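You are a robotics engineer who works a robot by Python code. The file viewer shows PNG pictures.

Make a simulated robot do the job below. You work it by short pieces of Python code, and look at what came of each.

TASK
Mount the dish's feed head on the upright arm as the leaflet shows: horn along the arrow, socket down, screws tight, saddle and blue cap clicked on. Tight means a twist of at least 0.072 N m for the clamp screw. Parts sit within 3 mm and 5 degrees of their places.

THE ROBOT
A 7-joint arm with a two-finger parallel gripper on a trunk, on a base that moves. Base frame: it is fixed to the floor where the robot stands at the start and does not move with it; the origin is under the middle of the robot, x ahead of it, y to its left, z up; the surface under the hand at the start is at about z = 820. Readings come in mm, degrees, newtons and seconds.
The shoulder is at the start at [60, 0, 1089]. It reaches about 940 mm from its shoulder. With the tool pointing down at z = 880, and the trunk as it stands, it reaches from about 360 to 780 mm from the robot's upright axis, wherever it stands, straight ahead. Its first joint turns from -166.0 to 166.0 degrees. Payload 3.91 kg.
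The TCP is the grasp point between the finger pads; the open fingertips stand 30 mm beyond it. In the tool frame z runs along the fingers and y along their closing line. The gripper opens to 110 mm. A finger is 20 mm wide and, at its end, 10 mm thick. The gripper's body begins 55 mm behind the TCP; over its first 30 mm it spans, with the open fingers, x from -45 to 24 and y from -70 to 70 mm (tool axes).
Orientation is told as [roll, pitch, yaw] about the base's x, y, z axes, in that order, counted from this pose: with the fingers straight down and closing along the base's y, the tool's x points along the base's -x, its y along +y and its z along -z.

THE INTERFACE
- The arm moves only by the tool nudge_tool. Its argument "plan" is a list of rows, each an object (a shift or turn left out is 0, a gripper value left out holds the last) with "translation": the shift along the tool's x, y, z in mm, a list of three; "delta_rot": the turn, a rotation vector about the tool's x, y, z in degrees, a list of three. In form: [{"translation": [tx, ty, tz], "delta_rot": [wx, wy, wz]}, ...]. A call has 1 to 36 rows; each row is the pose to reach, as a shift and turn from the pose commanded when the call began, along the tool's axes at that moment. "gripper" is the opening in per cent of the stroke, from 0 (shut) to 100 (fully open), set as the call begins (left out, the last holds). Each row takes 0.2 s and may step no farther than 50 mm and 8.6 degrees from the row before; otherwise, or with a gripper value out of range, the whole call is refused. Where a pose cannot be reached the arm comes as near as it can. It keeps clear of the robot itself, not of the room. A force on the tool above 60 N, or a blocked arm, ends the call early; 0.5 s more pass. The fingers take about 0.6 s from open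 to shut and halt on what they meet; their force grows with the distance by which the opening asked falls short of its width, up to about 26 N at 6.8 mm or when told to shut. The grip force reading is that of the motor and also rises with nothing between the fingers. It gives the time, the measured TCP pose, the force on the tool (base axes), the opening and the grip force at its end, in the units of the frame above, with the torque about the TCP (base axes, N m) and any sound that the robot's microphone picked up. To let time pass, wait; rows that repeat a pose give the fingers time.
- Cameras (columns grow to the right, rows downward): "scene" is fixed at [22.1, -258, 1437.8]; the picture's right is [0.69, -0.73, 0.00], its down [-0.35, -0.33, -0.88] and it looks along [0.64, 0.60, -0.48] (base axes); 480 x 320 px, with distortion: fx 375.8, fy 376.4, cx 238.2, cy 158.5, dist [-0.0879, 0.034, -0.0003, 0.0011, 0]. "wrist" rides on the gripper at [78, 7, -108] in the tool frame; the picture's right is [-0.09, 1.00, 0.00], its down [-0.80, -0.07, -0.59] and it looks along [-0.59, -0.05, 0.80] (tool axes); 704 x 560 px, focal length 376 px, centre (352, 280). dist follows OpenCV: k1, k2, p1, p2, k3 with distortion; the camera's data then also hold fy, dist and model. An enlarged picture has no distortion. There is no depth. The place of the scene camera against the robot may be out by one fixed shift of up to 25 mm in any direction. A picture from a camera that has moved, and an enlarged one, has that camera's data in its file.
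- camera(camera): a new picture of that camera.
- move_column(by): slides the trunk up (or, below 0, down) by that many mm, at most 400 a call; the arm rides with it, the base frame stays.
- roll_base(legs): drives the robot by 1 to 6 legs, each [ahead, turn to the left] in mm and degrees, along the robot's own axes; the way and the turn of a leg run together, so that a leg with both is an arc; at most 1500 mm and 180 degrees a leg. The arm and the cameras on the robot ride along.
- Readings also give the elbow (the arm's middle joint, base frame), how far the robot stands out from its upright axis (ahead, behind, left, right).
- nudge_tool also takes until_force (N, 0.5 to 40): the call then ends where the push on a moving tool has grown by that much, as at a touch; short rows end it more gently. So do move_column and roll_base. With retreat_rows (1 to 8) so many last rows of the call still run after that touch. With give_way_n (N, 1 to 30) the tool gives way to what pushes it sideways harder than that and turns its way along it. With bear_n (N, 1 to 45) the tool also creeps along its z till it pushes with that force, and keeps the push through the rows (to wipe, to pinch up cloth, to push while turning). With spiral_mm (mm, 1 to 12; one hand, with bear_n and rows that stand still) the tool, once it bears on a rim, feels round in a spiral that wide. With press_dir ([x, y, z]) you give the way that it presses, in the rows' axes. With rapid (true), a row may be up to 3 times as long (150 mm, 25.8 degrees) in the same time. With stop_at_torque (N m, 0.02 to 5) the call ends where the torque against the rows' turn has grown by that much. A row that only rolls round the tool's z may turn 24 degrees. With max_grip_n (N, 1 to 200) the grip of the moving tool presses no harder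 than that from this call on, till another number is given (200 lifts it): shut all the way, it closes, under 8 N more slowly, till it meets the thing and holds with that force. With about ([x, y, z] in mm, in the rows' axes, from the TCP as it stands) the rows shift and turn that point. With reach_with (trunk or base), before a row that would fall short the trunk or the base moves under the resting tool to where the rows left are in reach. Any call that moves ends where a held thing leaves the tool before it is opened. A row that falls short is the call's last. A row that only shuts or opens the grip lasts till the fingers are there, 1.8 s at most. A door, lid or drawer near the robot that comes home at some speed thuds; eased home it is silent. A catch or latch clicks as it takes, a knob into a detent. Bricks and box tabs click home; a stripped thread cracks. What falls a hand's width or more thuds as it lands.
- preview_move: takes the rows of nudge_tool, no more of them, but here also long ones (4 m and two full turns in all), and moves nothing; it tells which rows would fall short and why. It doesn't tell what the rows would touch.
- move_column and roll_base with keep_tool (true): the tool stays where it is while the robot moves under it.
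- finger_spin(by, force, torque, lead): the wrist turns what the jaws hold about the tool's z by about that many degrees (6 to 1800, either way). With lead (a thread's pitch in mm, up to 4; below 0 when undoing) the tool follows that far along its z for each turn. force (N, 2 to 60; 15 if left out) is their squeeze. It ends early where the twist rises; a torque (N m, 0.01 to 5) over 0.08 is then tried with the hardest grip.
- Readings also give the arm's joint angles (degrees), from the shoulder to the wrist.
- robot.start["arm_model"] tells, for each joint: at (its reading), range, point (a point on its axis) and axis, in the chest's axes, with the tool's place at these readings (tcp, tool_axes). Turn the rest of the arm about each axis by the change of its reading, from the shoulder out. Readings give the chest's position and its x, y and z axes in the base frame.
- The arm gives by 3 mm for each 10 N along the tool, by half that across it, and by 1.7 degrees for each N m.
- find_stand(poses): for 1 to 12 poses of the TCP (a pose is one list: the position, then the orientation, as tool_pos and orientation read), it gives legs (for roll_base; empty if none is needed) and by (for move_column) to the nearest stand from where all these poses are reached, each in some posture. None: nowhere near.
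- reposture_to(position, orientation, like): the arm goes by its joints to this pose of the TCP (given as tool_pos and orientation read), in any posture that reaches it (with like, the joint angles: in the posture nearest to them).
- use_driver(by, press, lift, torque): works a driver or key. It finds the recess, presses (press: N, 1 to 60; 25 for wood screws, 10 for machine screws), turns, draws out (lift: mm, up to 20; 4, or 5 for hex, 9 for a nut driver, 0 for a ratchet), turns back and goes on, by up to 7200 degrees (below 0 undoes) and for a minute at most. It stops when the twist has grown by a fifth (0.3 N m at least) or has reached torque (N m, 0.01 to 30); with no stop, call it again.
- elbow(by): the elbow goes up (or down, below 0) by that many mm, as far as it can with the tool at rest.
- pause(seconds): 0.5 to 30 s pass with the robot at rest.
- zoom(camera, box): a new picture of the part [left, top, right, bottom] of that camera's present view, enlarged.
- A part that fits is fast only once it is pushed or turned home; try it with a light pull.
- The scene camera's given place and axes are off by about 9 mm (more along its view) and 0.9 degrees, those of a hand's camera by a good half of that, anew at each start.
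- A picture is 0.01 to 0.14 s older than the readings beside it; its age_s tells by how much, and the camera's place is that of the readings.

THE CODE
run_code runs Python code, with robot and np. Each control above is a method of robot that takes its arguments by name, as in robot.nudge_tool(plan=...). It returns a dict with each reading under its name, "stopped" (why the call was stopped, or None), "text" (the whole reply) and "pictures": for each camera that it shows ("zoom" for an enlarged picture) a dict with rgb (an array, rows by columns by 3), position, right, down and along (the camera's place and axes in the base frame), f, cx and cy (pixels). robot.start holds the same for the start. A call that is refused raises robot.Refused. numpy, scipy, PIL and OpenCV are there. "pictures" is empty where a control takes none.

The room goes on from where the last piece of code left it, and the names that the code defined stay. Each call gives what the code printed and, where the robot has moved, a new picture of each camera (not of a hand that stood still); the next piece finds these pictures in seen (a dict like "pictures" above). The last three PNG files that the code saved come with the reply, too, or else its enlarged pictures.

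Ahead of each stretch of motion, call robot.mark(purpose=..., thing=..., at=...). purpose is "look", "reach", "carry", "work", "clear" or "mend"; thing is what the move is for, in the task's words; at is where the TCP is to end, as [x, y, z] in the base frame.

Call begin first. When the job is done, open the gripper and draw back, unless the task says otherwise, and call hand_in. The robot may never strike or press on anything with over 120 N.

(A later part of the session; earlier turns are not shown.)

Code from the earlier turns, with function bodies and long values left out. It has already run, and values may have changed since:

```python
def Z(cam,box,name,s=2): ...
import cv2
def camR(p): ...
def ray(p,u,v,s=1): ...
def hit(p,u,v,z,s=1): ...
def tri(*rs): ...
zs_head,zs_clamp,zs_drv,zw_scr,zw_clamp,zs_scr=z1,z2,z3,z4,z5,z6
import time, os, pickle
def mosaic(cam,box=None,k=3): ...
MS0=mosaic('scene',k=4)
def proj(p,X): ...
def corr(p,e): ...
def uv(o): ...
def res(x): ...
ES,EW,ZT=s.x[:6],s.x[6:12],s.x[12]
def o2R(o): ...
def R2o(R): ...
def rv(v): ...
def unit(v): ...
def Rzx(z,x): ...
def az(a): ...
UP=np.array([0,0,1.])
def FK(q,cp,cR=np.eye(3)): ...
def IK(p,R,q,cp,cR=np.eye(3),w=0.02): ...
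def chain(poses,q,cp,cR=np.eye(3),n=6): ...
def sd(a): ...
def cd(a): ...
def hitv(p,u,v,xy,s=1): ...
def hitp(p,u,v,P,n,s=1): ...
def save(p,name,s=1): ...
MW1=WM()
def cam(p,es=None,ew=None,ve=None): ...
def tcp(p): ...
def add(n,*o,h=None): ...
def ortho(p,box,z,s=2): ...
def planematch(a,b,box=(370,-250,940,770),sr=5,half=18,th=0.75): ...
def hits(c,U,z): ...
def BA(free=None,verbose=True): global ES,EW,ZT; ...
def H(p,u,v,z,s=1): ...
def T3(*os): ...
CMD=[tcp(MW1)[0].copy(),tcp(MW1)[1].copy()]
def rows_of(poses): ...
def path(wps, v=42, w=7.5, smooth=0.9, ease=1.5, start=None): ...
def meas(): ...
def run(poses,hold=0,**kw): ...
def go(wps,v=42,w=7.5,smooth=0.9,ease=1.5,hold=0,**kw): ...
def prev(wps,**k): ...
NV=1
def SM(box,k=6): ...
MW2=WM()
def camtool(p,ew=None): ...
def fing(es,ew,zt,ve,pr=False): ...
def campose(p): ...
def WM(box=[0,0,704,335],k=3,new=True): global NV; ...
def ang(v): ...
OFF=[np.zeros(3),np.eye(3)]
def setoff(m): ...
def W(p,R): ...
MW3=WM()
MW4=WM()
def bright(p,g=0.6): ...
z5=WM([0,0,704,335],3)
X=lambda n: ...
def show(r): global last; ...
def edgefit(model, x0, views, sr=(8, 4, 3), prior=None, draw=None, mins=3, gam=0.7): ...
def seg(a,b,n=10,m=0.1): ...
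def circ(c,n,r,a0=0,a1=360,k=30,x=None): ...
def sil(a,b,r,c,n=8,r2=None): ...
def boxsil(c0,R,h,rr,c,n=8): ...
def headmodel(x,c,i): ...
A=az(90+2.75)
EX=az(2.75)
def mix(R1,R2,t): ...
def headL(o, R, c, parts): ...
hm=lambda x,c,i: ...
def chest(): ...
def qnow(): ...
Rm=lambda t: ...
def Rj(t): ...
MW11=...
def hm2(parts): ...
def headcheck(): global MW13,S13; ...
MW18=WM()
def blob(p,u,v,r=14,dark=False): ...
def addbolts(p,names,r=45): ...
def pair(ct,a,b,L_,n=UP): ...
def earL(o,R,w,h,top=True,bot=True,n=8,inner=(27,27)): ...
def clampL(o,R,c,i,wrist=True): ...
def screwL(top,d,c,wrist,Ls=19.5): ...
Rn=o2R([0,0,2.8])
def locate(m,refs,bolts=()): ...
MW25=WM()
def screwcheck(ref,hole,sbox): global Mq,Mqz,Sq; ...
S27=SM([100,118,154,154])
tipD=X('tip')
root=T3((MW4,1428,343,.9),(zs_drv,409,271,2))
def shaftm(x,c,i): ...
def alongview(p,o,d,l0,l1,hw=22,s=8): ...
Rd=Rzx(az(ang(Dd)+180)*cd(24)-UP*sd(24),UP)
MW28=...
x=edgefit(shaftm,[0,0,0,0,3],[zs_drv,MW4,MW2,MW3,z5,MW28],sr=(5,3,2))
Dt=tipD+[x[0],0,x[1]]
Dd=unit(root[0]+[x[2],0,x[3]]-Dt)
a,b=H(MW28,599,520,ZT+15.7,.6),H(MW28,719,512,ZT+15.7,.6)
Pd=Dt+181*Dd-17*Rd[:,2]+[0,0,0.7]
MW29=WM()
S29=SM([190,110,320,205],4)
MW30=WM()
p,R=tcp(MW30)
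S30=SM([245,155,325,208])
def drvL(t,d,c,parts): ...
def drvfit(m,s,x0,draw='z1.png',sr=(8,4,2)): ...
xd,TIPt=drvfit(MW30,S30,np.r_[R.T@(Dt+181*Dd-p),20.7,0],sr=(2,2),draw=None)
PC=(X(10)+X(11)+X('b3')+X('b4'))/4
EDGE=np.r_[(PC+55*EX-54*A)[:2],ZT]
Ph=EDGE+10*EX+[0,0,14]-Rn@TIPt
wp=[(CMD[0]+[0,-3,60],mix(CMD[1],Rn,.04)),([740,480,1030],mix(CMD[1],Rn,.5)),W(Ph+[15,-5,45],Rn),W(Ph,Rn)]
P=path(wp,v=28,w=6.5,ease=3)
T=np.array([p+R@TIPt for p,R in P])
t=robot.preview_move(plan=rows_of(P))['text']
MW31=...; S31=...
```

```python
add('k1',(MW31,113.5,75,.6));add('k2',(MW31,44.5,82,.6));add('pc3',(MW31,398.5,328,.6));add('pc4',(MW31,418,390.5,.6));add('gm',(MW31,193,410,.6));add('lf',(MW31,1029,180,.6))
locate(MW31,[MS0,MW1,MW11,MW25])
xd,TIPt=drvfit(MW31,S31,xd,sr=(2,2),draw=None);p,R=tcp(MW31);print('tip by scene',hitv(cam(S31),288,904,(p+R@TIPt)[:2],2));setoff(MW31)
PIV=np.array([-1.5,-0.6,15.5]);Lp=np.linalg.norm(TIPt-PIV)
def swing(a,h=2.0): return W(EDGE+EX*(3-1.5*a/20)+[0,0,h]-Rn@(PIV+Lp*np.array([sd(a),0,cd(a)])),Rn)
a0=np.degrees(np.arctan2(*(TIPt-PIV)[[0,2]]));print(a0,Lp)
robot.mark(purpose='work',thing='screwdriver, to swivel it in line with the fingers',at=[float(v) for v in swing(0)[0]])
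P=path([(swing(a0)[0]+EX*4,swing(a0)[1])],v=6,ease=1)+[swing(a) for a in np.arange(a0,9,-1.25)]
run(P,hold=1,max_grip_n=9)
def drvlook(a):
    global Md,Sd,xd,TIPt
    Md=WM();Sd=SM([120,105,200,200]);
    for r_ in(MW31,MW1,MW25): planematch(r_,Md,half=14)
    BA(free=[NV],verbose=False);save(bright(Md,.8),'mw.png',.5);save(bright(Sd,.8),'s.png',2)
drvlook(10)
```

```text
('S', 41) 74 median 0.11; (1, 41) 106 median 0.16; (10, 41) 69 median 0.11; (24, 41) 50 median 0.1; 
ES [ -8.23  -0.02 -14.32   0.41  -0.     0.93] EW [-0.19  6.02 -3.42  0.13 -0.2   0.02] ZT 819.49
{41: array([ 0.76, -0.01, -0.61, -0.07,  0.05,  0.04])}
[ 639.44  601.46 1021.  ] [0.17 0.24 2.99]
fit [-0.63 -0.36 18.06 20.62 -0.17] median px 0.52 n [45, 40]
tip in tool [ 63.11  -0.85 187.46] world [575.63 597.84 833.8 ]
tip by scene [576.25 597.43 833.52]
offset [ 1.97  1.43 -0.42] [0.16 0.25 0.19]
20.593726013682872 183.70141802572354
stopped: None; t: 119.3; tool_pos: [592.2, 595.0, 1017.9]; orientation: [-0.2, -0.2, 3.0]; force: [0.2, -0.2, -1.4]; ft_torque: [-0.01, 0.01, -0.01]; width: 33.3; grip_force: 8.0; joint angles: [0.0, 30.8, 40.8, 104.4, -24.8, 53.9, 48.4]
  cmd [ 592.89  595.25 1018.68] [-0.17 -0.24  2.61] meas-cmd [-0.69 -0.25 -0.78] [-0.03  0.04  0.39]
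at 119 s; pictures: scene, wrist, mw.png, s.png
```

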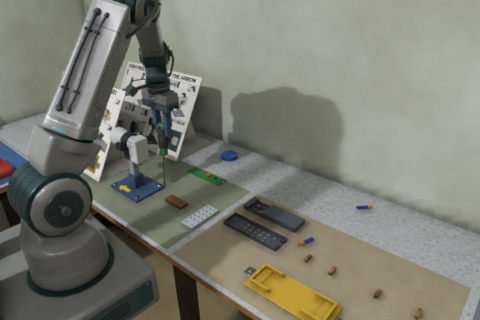

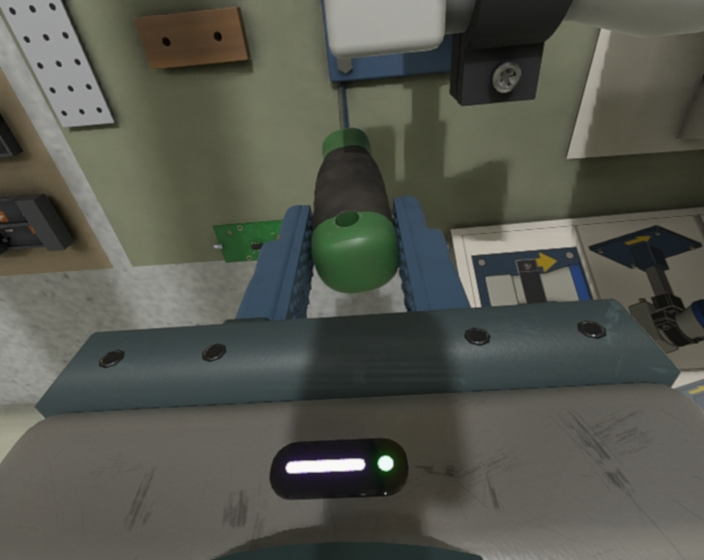

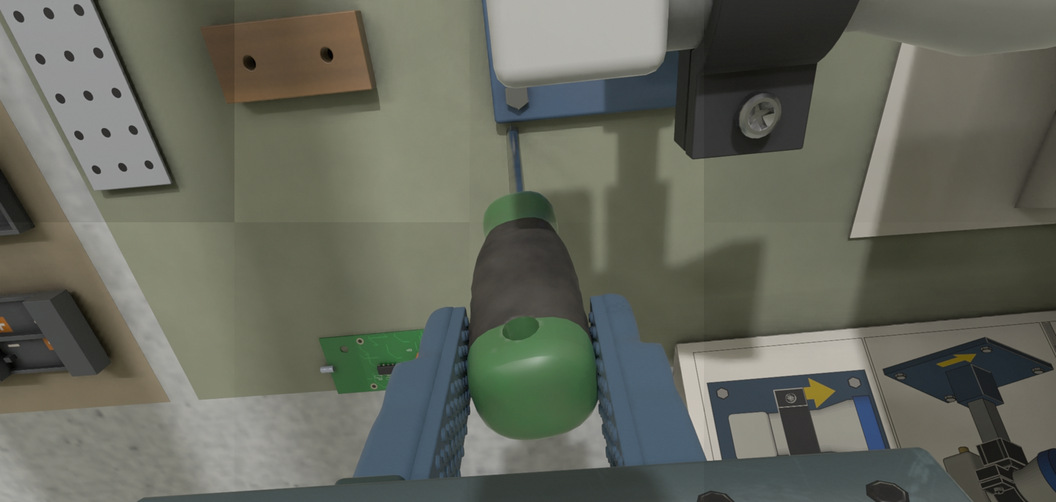

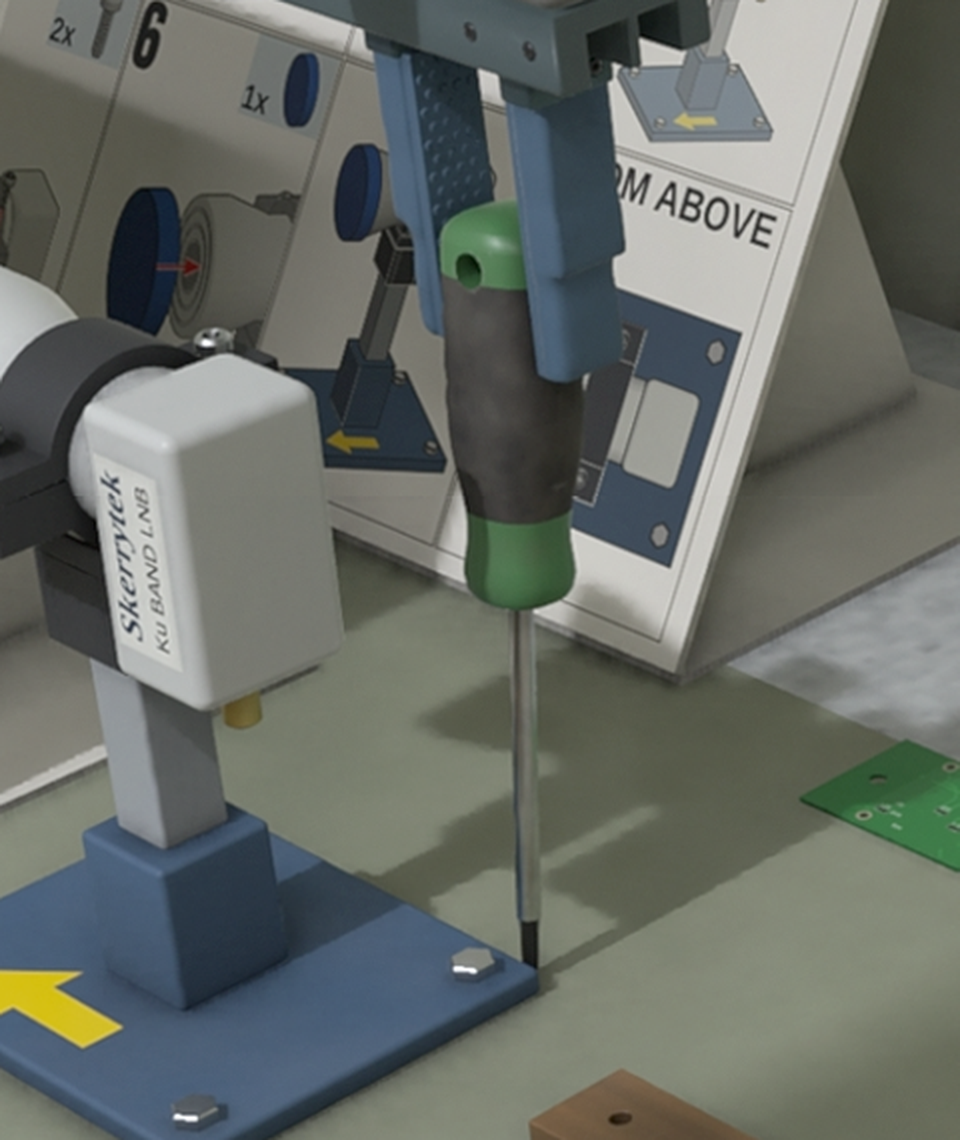

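```python
def linefit(*ls):
    # each: (picture, (u,v), (u,v), scale) along the axis; returns point and direction of the 3-D line
    N=[];D=[]
    for p_,a,b,s in ls:
        o,d1=ray(cam(p_),*a,s);_,d2=ray(cam(p_),*b,s);n=unit(np.cross(d1,d2));N.append(n);D.append(n@o)
    d=unit(np.cross(*N));d*=np.sign(d[2]);P=np.linalg.solve(np.array(N+[UP]),np.array(D+[900.]));return P,d
p,R=tcp(Md);print(p,R2o(R))
P_,d_=linefit((Md,(512,128),(533,375),.5),(Sd,(529,920),(523,615),2));dt=R.T@-d_;pt=R.T@(P_-p)
print([pt+dt*(z-pt[2])/dt[2] for z in(18,197)])
x0=np.r_[pt+dt*(18.3-pt[2])/dt[2],np.degrees(np.arctan(dt[:2]/dt[2]))]
xd,TIPt=drvfit(Md,Sd,x0,sr=(4,2,2),draw='z1.png')
z=WM([290,55,407,148],6,new=False);save(bright(z,.7),'z2.png')
```

```text
[ 593.3   595.32 1017.85] [-0.18 -0.31  3.  ]
[array([-0.23,  0.31, 18.  ]), array([ 27.62,  -6.51, 197.  ])]
fit [ 0.3   0.01 17.3   8.8  -2.19] median px 0.28 n [50, 41]
tip in tool [ 27.97  -6.82 196.04] world [566.81 586.49 821.68]
at 119 s; pictures: z1.png, z2.png
```

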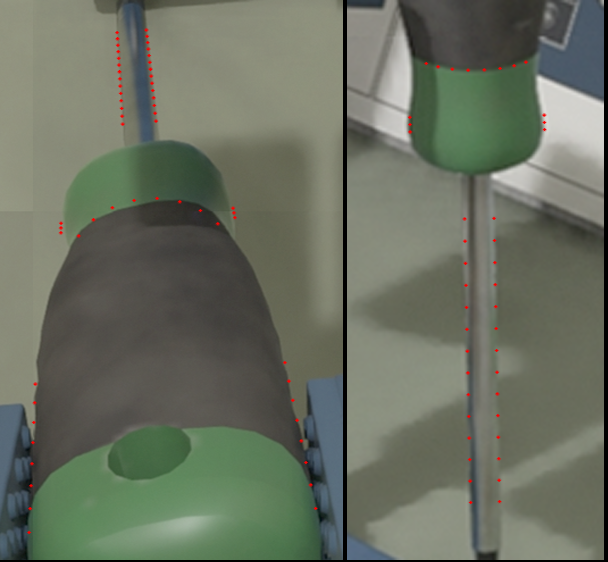

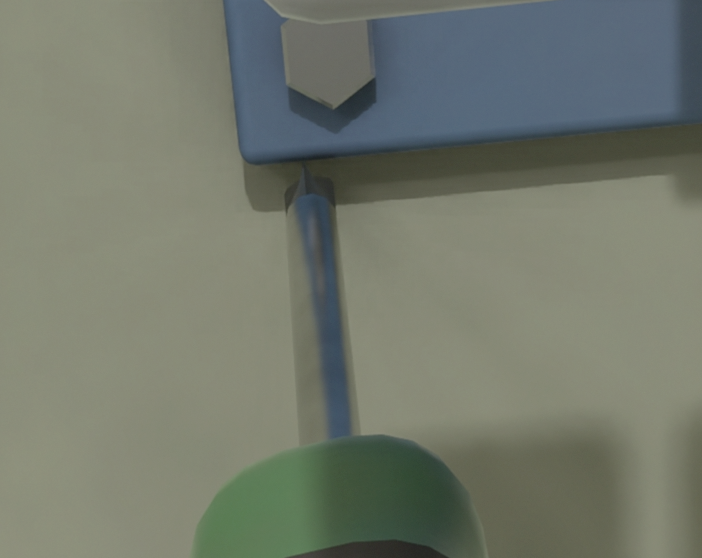

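```python
setoff(Md)
PIV=np.array([1.0,0,21.]);Lp=np.linalg.norm(TIPt-PIV);EDGE=EDGE+A*3
a0=np.degrees(np.arctan2(*(TIPt-PIV)[[0,2]]));print(a0,Lp)
run([tuple(CMD)]*2+[swing(a) for a in np.arange(a0-1,0.9,-1.1)],hold=1,max_grip_n=200,gripper=0)
drvlook(2)
def drvauto(m,s,x0,draw='z1.png'):
    # coarse search of the two lean angles on the shaft's edges in both pictures, then the fine fit
    p,R=tcp(m);best=[];G=[];cs=[cam(m),cam(s)]
    for v in(m,s):
        g=cv2.GaussianBlur(bright(v,.7).astype(np.float32),(0,0),1.0);G.append(np.minimum(np.sqrt((cv2.Sobel(g,-1,1,0)**2+cv2.Sobel(g,-1,0,1)**2).sum(2)),40))
    for a in np.arange(-3,3.01,.15):
        for b in np.arange(-3,3.01,.15):
            d=-R@unit([np.tan(np.radians(x0[3]+a)),np.tan(np.radians(x0[4]+b)),1]);sc=0
            for i in(0,1):
                U=proj(cs[i],np.concatenate(drvL(p+R@x0[:3]-181*d,d,cs[i],['swc','sc'][i]))).astype(np.float32);sc+=cv2.remap(G[i],U[:,:1],U[:,1:],cv2.INTER_LINEAR).mean()
            best.append((sc,a,b))
    sc,a,b=max(best);return drvfit(m,s,np.array(x0)+[0,0,0,a,b],sr=(3,2,2),draw=draw)
xd,TIPt=drvauto(Md,Sd,np.array([0.8,0,17.3,1.3,-1]))
```

```text
offset [ 0.41  0.07 -0.83] [-0.   -0.07  0.39]
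8.760320441476042 177.24143927511633
stopped: None; t: 121.3; tool_pos: [572.3, 597.9, 1020.0]; orientation: [0.1, 0.0, 2.4]; force: [0.5, 0.3, -0.5]; ft_torque: [0.01, 0.02, 0.0]; width: 32.2; grip_force: 24.8; joint angles: [1.0, 29.0, 42.8, 107.5, -24.2, 52.8, 50.3]
  cmd [ 571.24  597.88 1020.53] [0.01 0.07 2.41] meas-cmd [ 1.06  0.02 -0.53] [ 0.1  -0.06 -0.01]
fit [ 1.55  0.38 17.25  1.43 -3.62] median px 0.29 n [36, 40]
tip in tool [  6.08 -11.05 197.83] world [567.16 587.54 821.63]
at 121 s; pictures: scene, wrist, mw.png, s.png, z1.png
```

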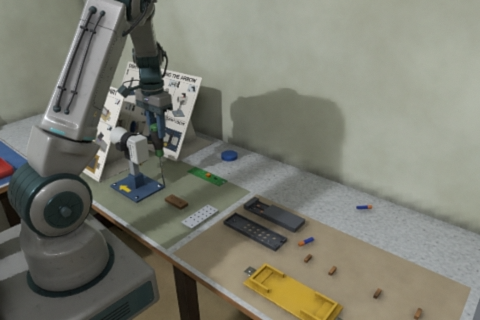

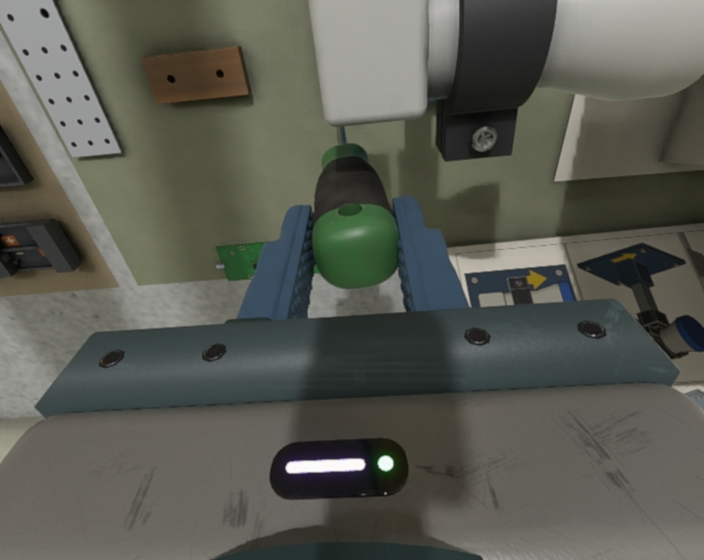

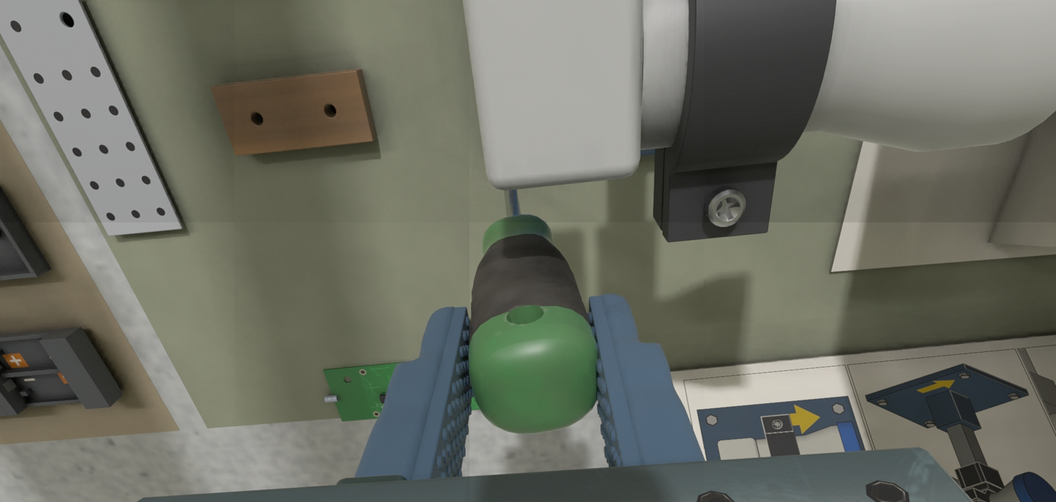

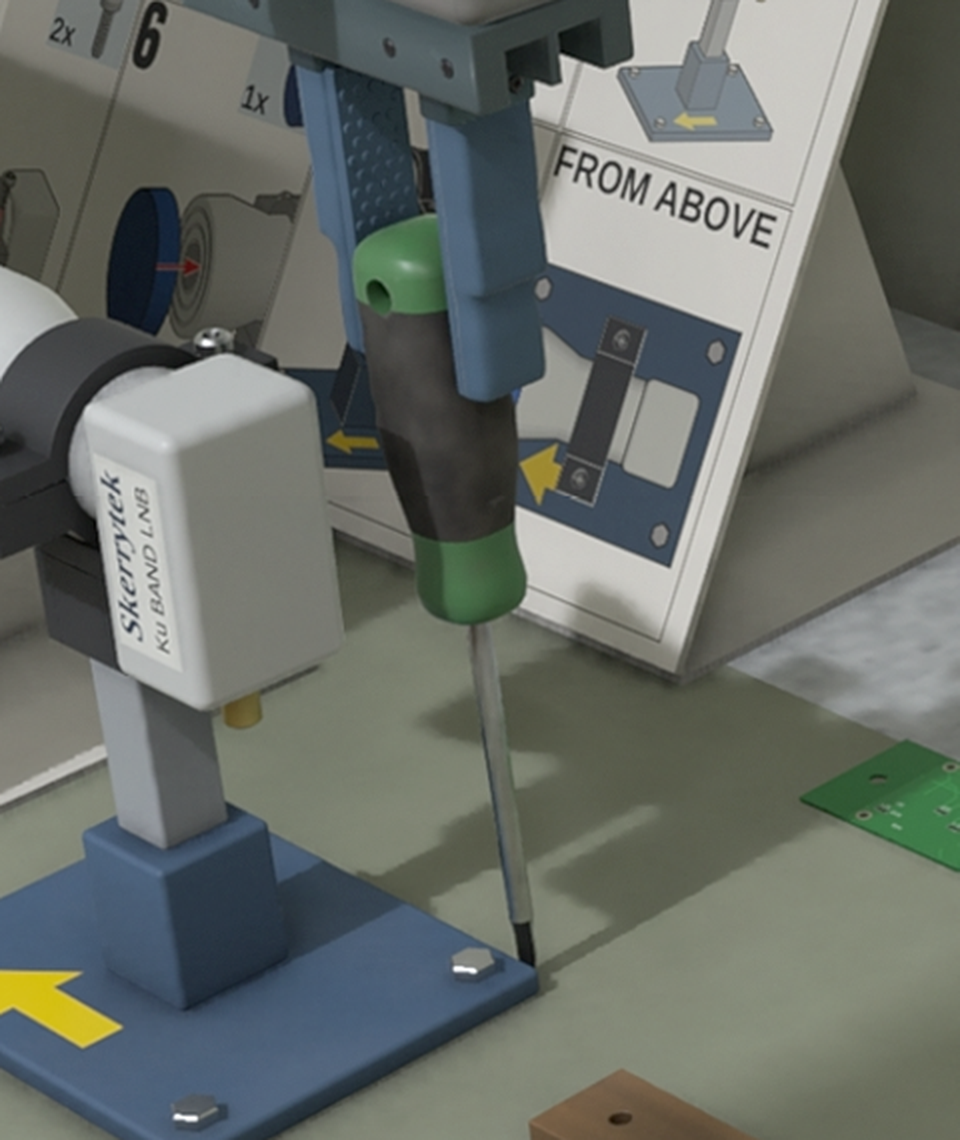

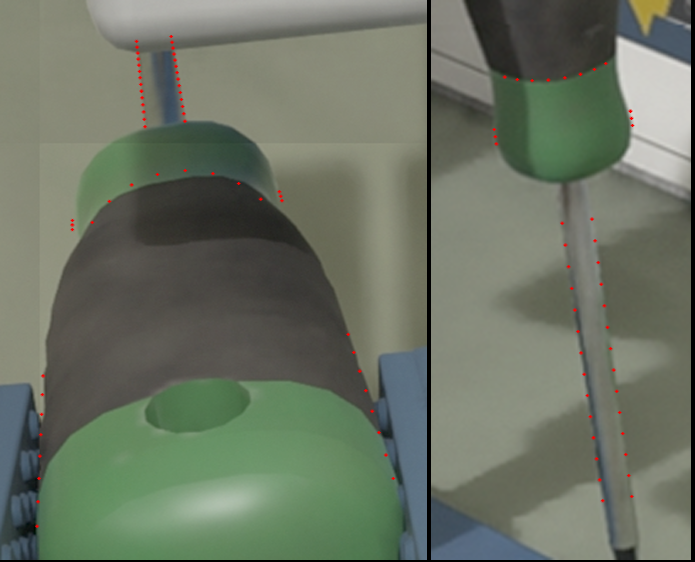

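```python
p,R=tcp(Md);sh_=R@np.r_[TIPt[:2],0];print(sh_);c=CMD[0].copy()
P=[(c+sh_*f+[0,0,-d],CMD[1]) for f,d in((0,1),(0.05,2.3),(.25,3),(.5,3.6),(.75,4.4),(.95,5.5),(1,8),(1,11),(1,14),(1,17),(1,20),(1,23),(1,26),(1,28))]
run(P,hold=1,max_grip_n=3,gripper=0,until_force=15)
drvlook(0)
```

```text
[ -5.58 -11.31  -0.05]
stopped: None; t: 124.5; tool_pos: [566.8, 586.9, 993.1]; orientation: [0.0, 0.1, 2.4]; force: [0.6, 0.3, 3.5]; ft_torque: [-0.06, 0.0, 0.02]; width: 31.9; grip_force: 1.9; joint angles: [0.9, 30.0, 41.0, 111.0, -25.7, 48.5, 51.0]
  cmd [565.66 586.58 992.48] [0.01 0.07 2.41] meas-cmd [1.14 0.32 0.62] [-0.01  0.03 -0.01]
at 125 s; pictures: scene, wrist, mw.png, s.png
```

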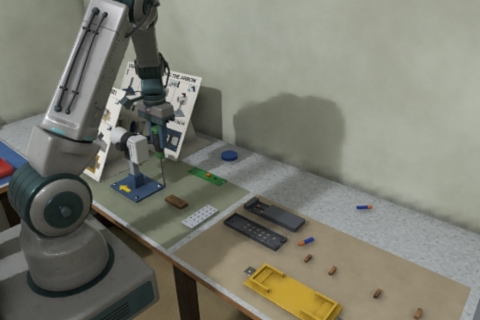

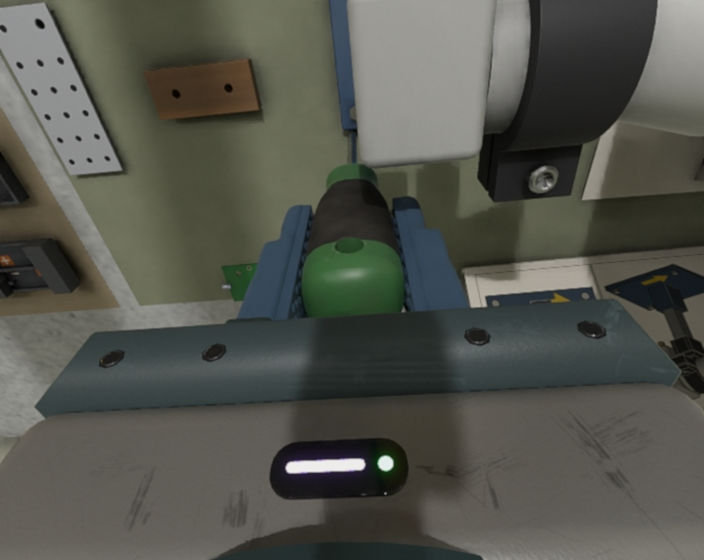

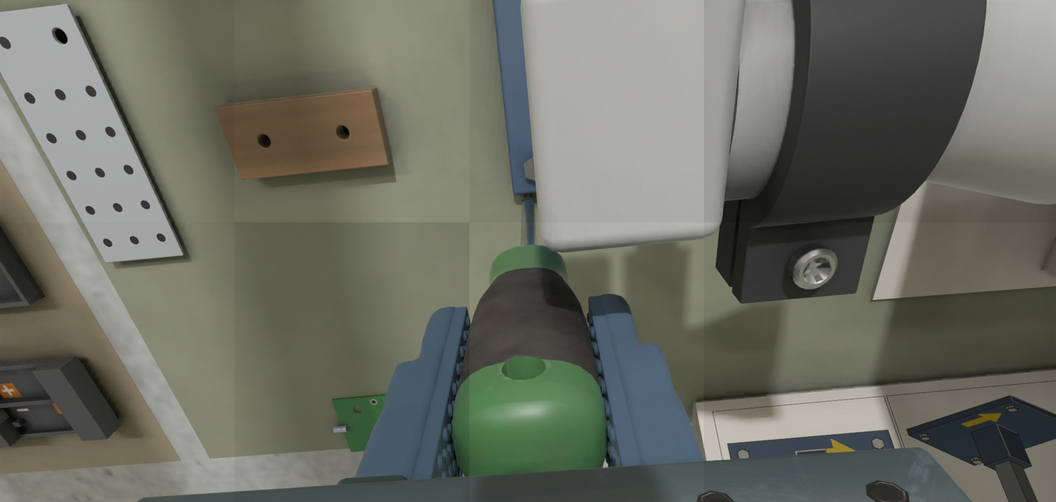

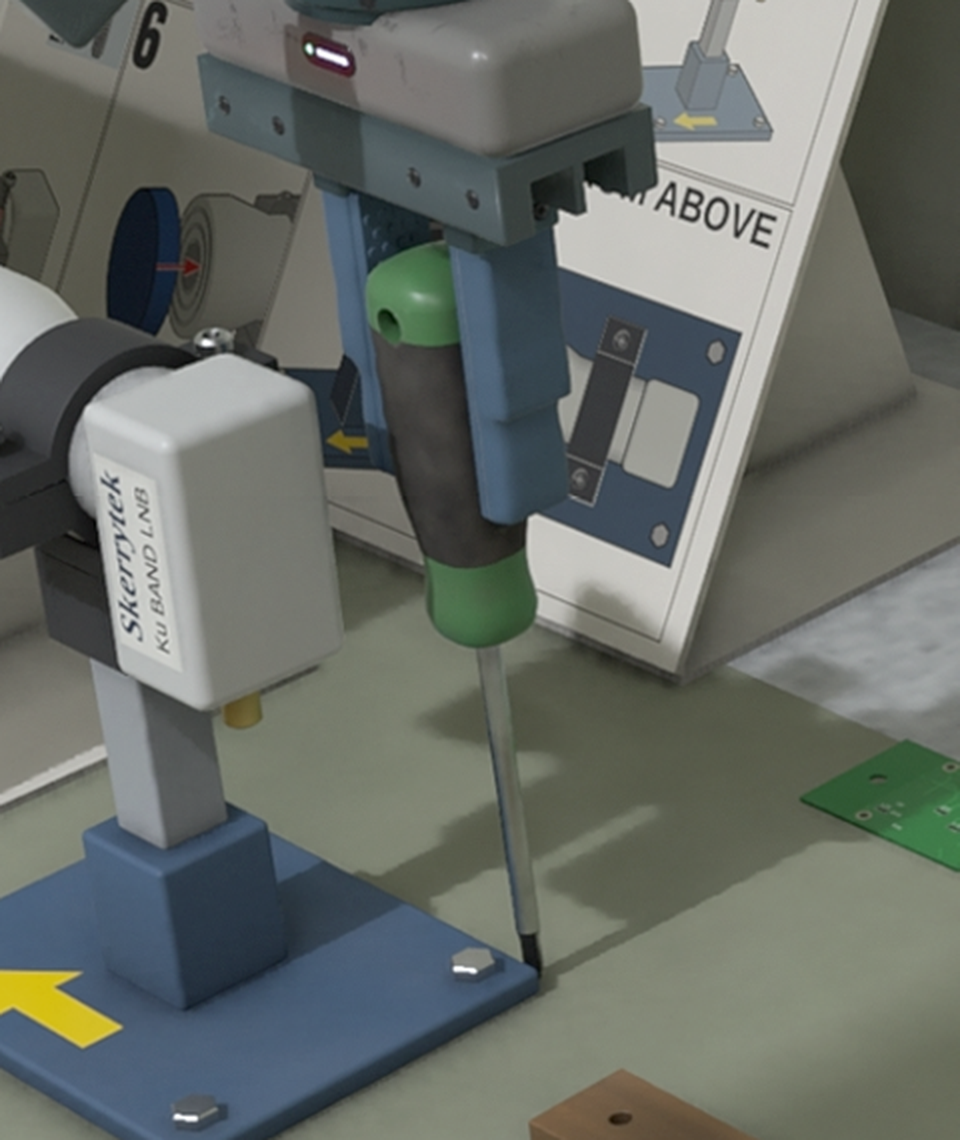

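```python
run([tuple(CMD)],hold=2,max_grip_n=200,gripper=0)
drvlook(0)
xd,TIPt=drvauto(Md,Sd,np.array([1.5,0,-7.5,-0.5,0]))
zq=WM([490,135,607,228],6,new=False);save(bright(zq,.7),'z2.png')
os.remove('mw.png');os.remove('s.png')
```

```text
stopped: None; t: 125.2; tool_pos: [566.6, 587.0, 993.1]; orientation: [0.0, 0.1, 2.4]; force: [0.4, -0.4, 4.4]; mean force: [-0.08, -0.22, 3.81]; ft_torque: [-0.02, -0.05, 0.0]; width: 31.1; grip_force: 24.4; joint angles: [0.8, 30.0, 40.9, 111.0, -25.8, 48.4, 51.1]
  cmd [565.66 586.58 992.48] [0.01 0.07 2.41] meas-cmd [0.94 0.42 0.62] [-0.01  0.03 -0.01]
fit [ 2.04 -0.1  -8.27 -0.66 -0.37] median px 0.43 n [47, 39]
tip in tool [ -0.03  -1.25 172.72] world [567.52 585.61 819.41]
at 125 s; pictures: scene, wrist, z1.png, z2.png
```

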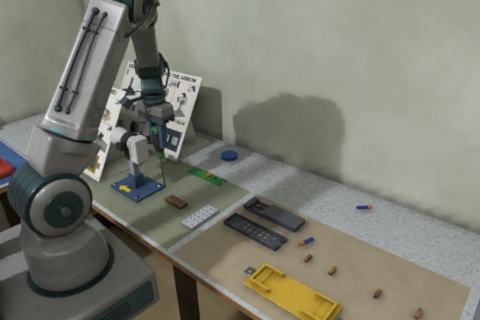

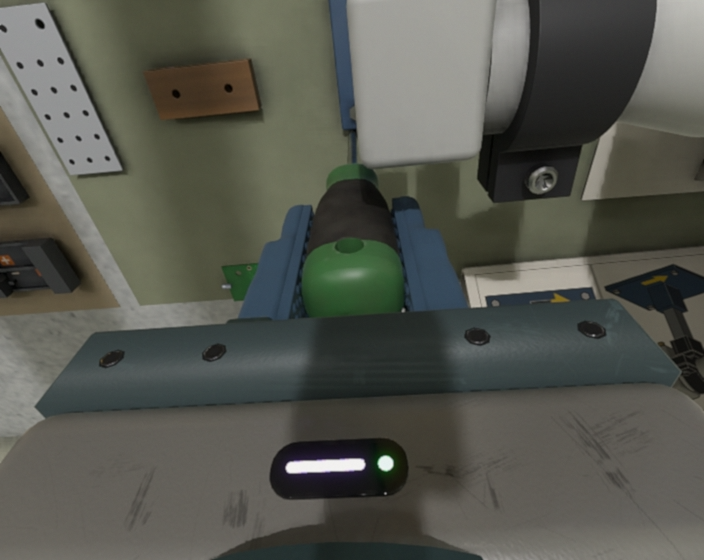

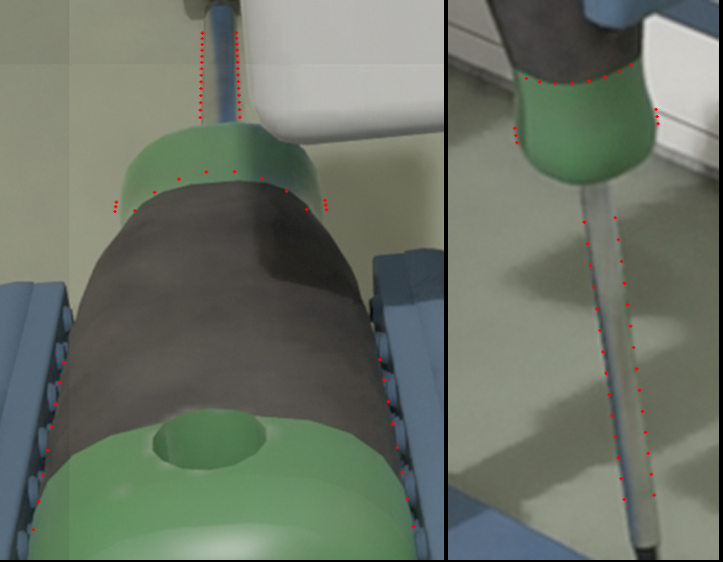

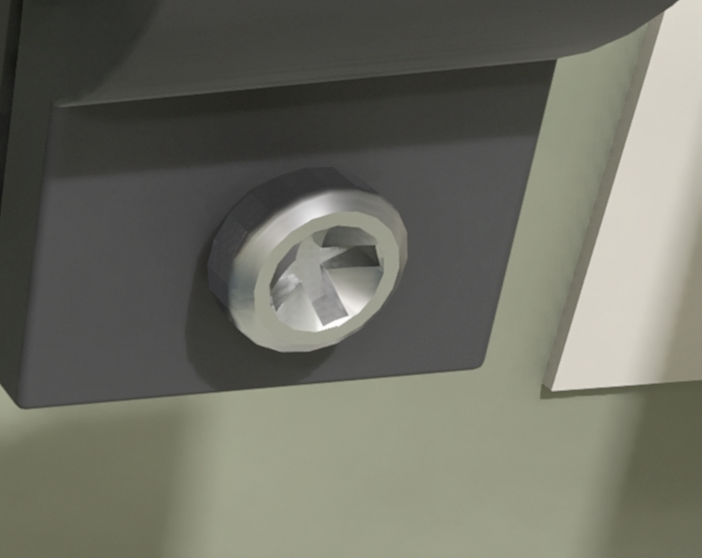

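```python
SB_=T3((zq,327,276),(S27,680,266,3));print(SB_);SB_=SB_[0]
OFF[0]=np.array([0.3,-0.5,-0.5]);OFF[1]=np.eye(3)
Ph=SB_+[0,0,7]-Rn@TIPt
robot.mark(purpose='carry',thing='screwdriver to the far clamp screw',at=[float(v) for v in Ph])
go([(CMD[0]+[3,0,40],None),(CMD[0]+[0,12,195],Rn),W(Ph+[0,0,20],Rn),W(Ph,Rn)],v=28,ease=2.5,smooth=.6,hold=1)
def tiplook():
    global Md,Mdz,Sd
    Md=WM();Mdz=WM([293,85,410,178],6,new=False);Sd=SM([100,112,160,152])
    for r_ in(MW31,MW1,MW25,MS0): planematch(r_,Md)
    BA(free=[NV],verbose=False);p,R=tcp(Md);print('tcp',p,R2o(R),'tip',p+R@TIPt);save(bright(Mdz,.7),'z1.png',1.3);save(bright(Sd,.7),'s.png',3)
tiplook()
```

```text
(array([539.88, 647.72, 993.37]), [0.28, 0.28])
stopped: None; t: 128.1; tool_pos: [539.4, 650.9, 1173.1]; orientation: [0.2, 0.2, 3.1]; force: [0.0, 0.4, -1.2]; ft_torque: [0.02, 0.0, 0.0]; width: 31.1; grip_force: 25.0; joint angles: [-2.2, 20.0, 48.5, 92.6, -15.3, 74.3, 49.7]
  cmd [ 539.49  649.46 1173.58] [0.  0.  2.8] meas-cmd [-0.09  1.44 -0.48] [0.19 0.21 0.3 ]
tcp [ 540.79  650.58 1172.4 ] [0.09 0.09 3.06] tip [540.59 649.59 999.68]
at 128 s; pictures: scene, wrist, z1.png, s.png
```

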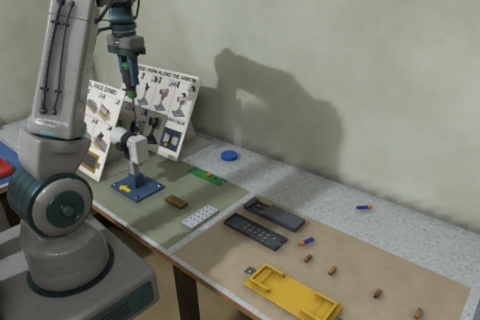

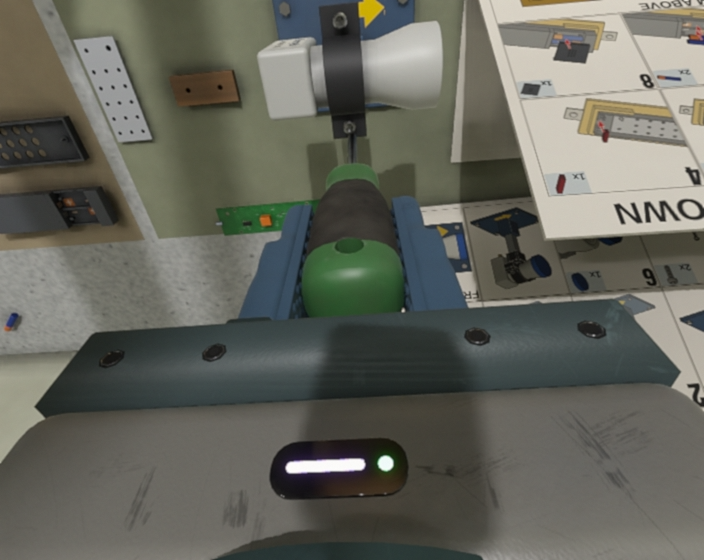

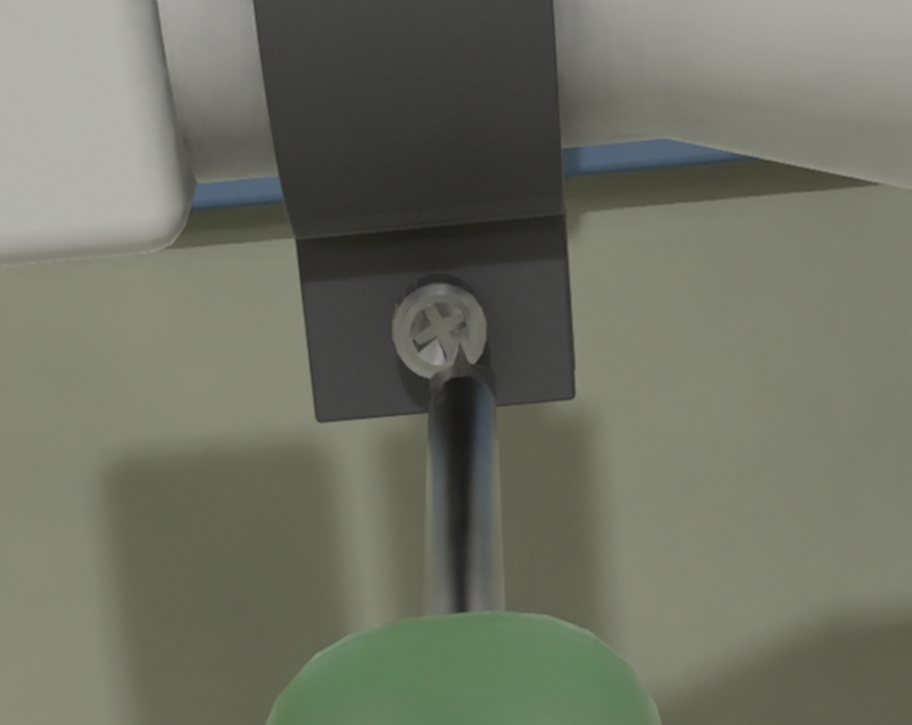

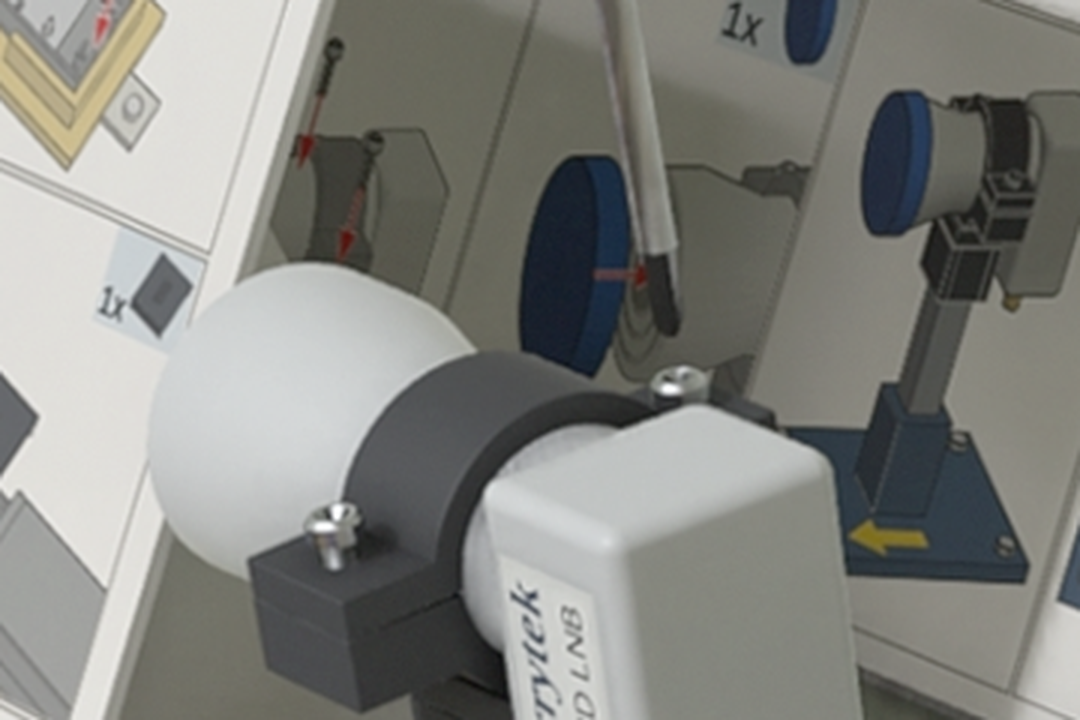

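```python
print('B',T3((Mdz,440,335,1.3),(Sd,680,374,3)),'tip',T3((Mdz,461,371,1.3),(Sd,671,336,3)))
za=WM([282,0,399,93],6,new=False);save(bright(za,.7),'z2.png',1.3);SdA=Sd
robot.mark(purpose='work',thing='far clamp screw',at=[540,648.5,1160])
run([(CMD[0]+[-0.5,-1.4,-1],CMD[1])],hold=1)
tiplook();p,R=tcp(Md);print(p+R@TIPt-SB_)
```

```text
B (array([540.06, 647.8 , 993.3 ]), [0.17, 0.17]) tip (array([541.36, 649.97, 999.22]), [0.37, 0.37])
stopped: None; t: 128.7; tool_pos: [539.5, 648.8, 1172.1]; orientation: [0.2, 0.0, 3.1]; force: [1.1, 0.1, -0.8]; ft_torque: [-0.01, -0.05, 0.01]; width: 31.1; grip_force: 25.1; joint angles: [-1.9, 19.9, 48.5, 92.9, -15.2, 74.1, 49.6]
  cmd [ 538.99  648.06 1172.58] [0.  0.  2.8] meas-cmd [ 0.51  0.74 -0.48] [0.2  0.01 0.3 ]
tcp [ 541.2   648.87 1171.99] [0.13 0.08 3.01] tip [541.03 648.01 999.27]
[1.15 0.3  5.9 ]
at 129 s; pictures: scene, wrist, z2.png, z1.png, s.png
```

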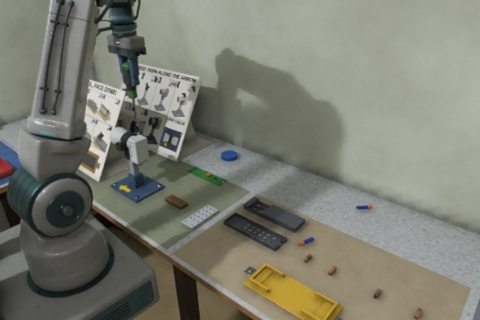

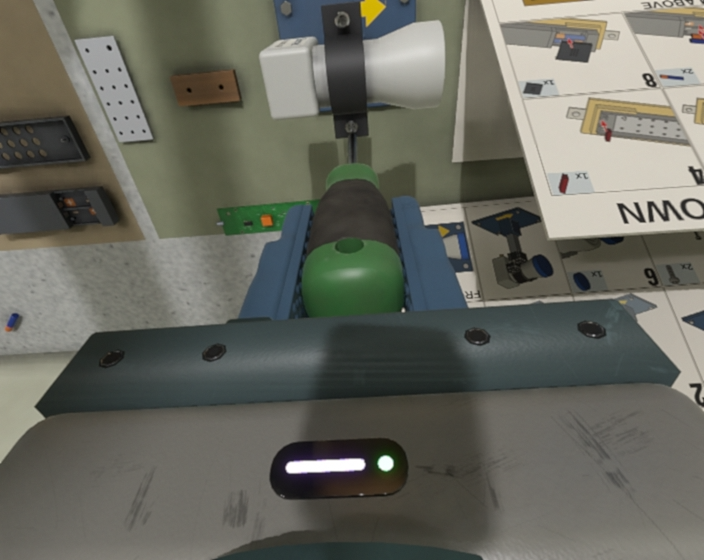

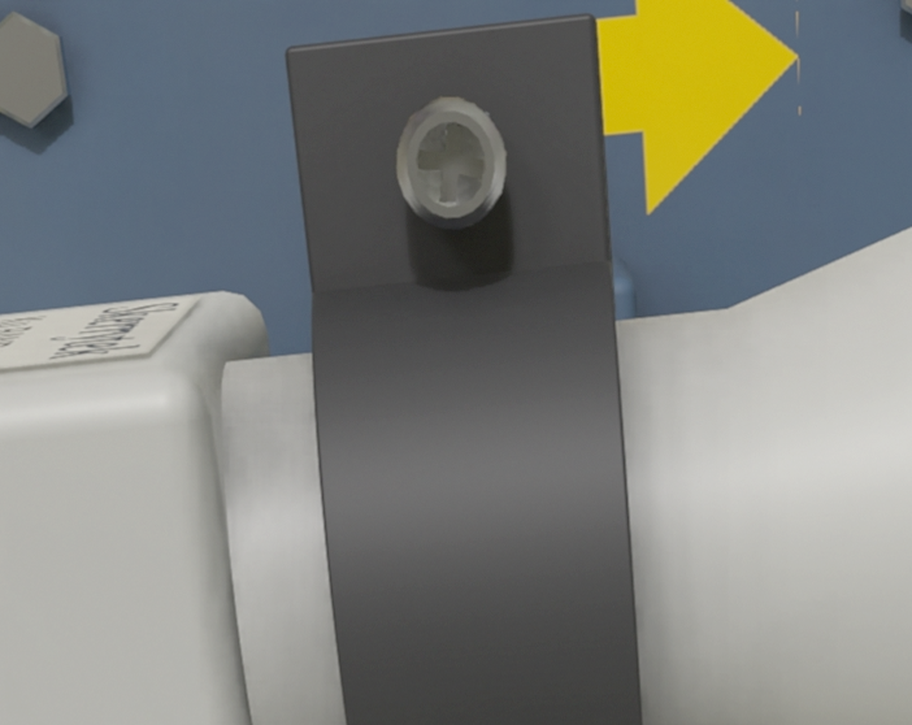

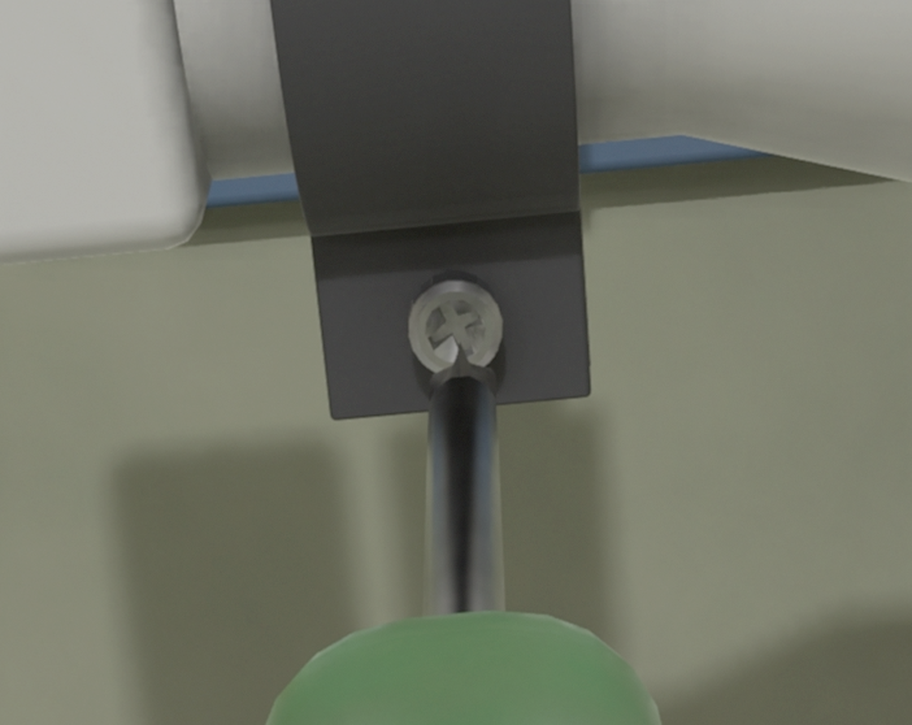

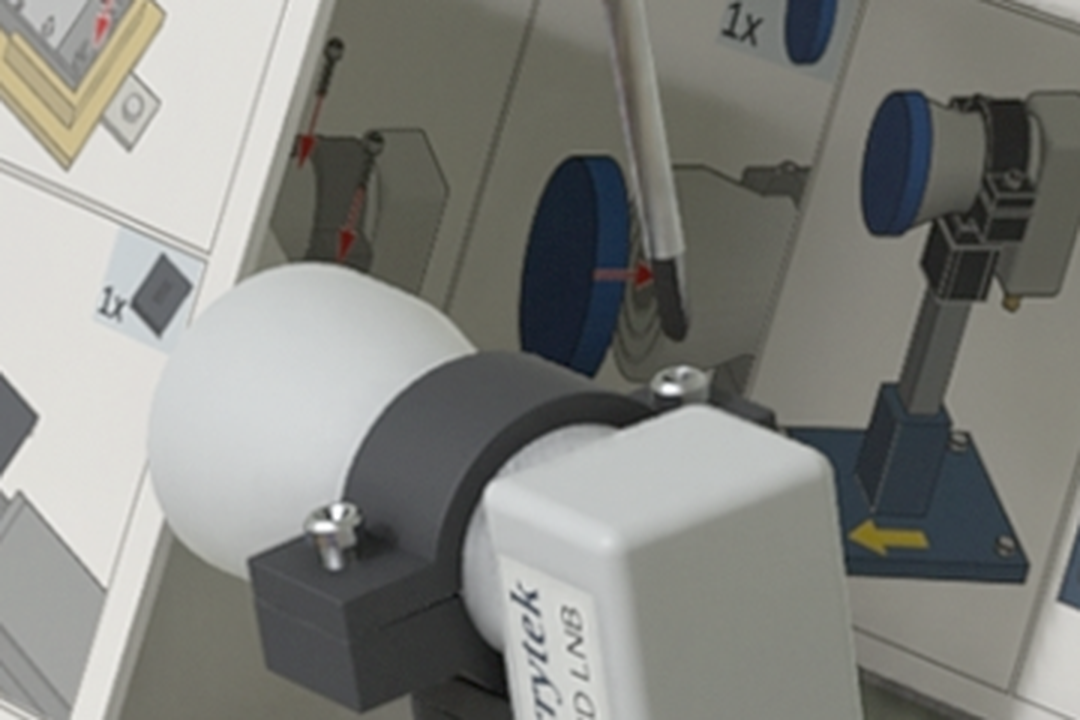

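```python
SA_=T3((za,451,164,1.3),(SdA,334,512,3));print('A',SA_);SA_=SA_[0]
preB=(CMD[0].copy(),CMD[1].copy())
r=robot.use_driver(by=2400,press=10,lift=4,torque=0.13);show(r);print(r['text'])
CMD[0],CMD[1]=meas()
tiplook()
```

```text
A (array([474.1 , 644.34, 993.12]), [0.16, 0.16])
stopped: None; t: 181.8; tool_pos: [538.3, 647.5, 1167.9]; orientation: [0.3, 0.0, -85.6]; force: [0.1, -0.3, -1.0]; ft_torque: [0.02, -0.01, -0.01]; width: 31.1; grip_force: 25.3; joint angles: [-27.7, 14.8, 14.8, 94.0, -4.2, 71.4, 128.5]; turned: 686.0
t: 181.8
tool_pos: [538.3, 647.5, 1167.9]
orientation: [0.3, 0.0, -85.6]
force: [0.1, -0.3, -1.0]
ft_torque: [0.02, -0.01, -0.01]
width: 31.1
grip_force: 25.3
joint angles: [-27.7, 14.8, 14.8, 94.0, -4.2, 71.4, 128.5]
elbow: [282.3, 416.1, 1446.7]
trunk travel left (down, up): [-534.0, 76.0]
robot x, y, heading: [106.4, 344.3, -0.2]
stands out: [484.0, 252.0, 407.0, 258.0]
chest position: [108.8, 345.9, 1088.9]
chest axes: [[1.0, -0.0055, -0.0001], [0.0055, 1.0, -0.0002], [0.0001, 0.0002, 1.0]]
turned: 686.0
tcp [ 539.78  648.81 1167.33] [  0.29  -0.03 -85.58] tip [539.42 648.66 994.61]
at 182 s; pictures: scene, wrist, z1.png, s.png
```

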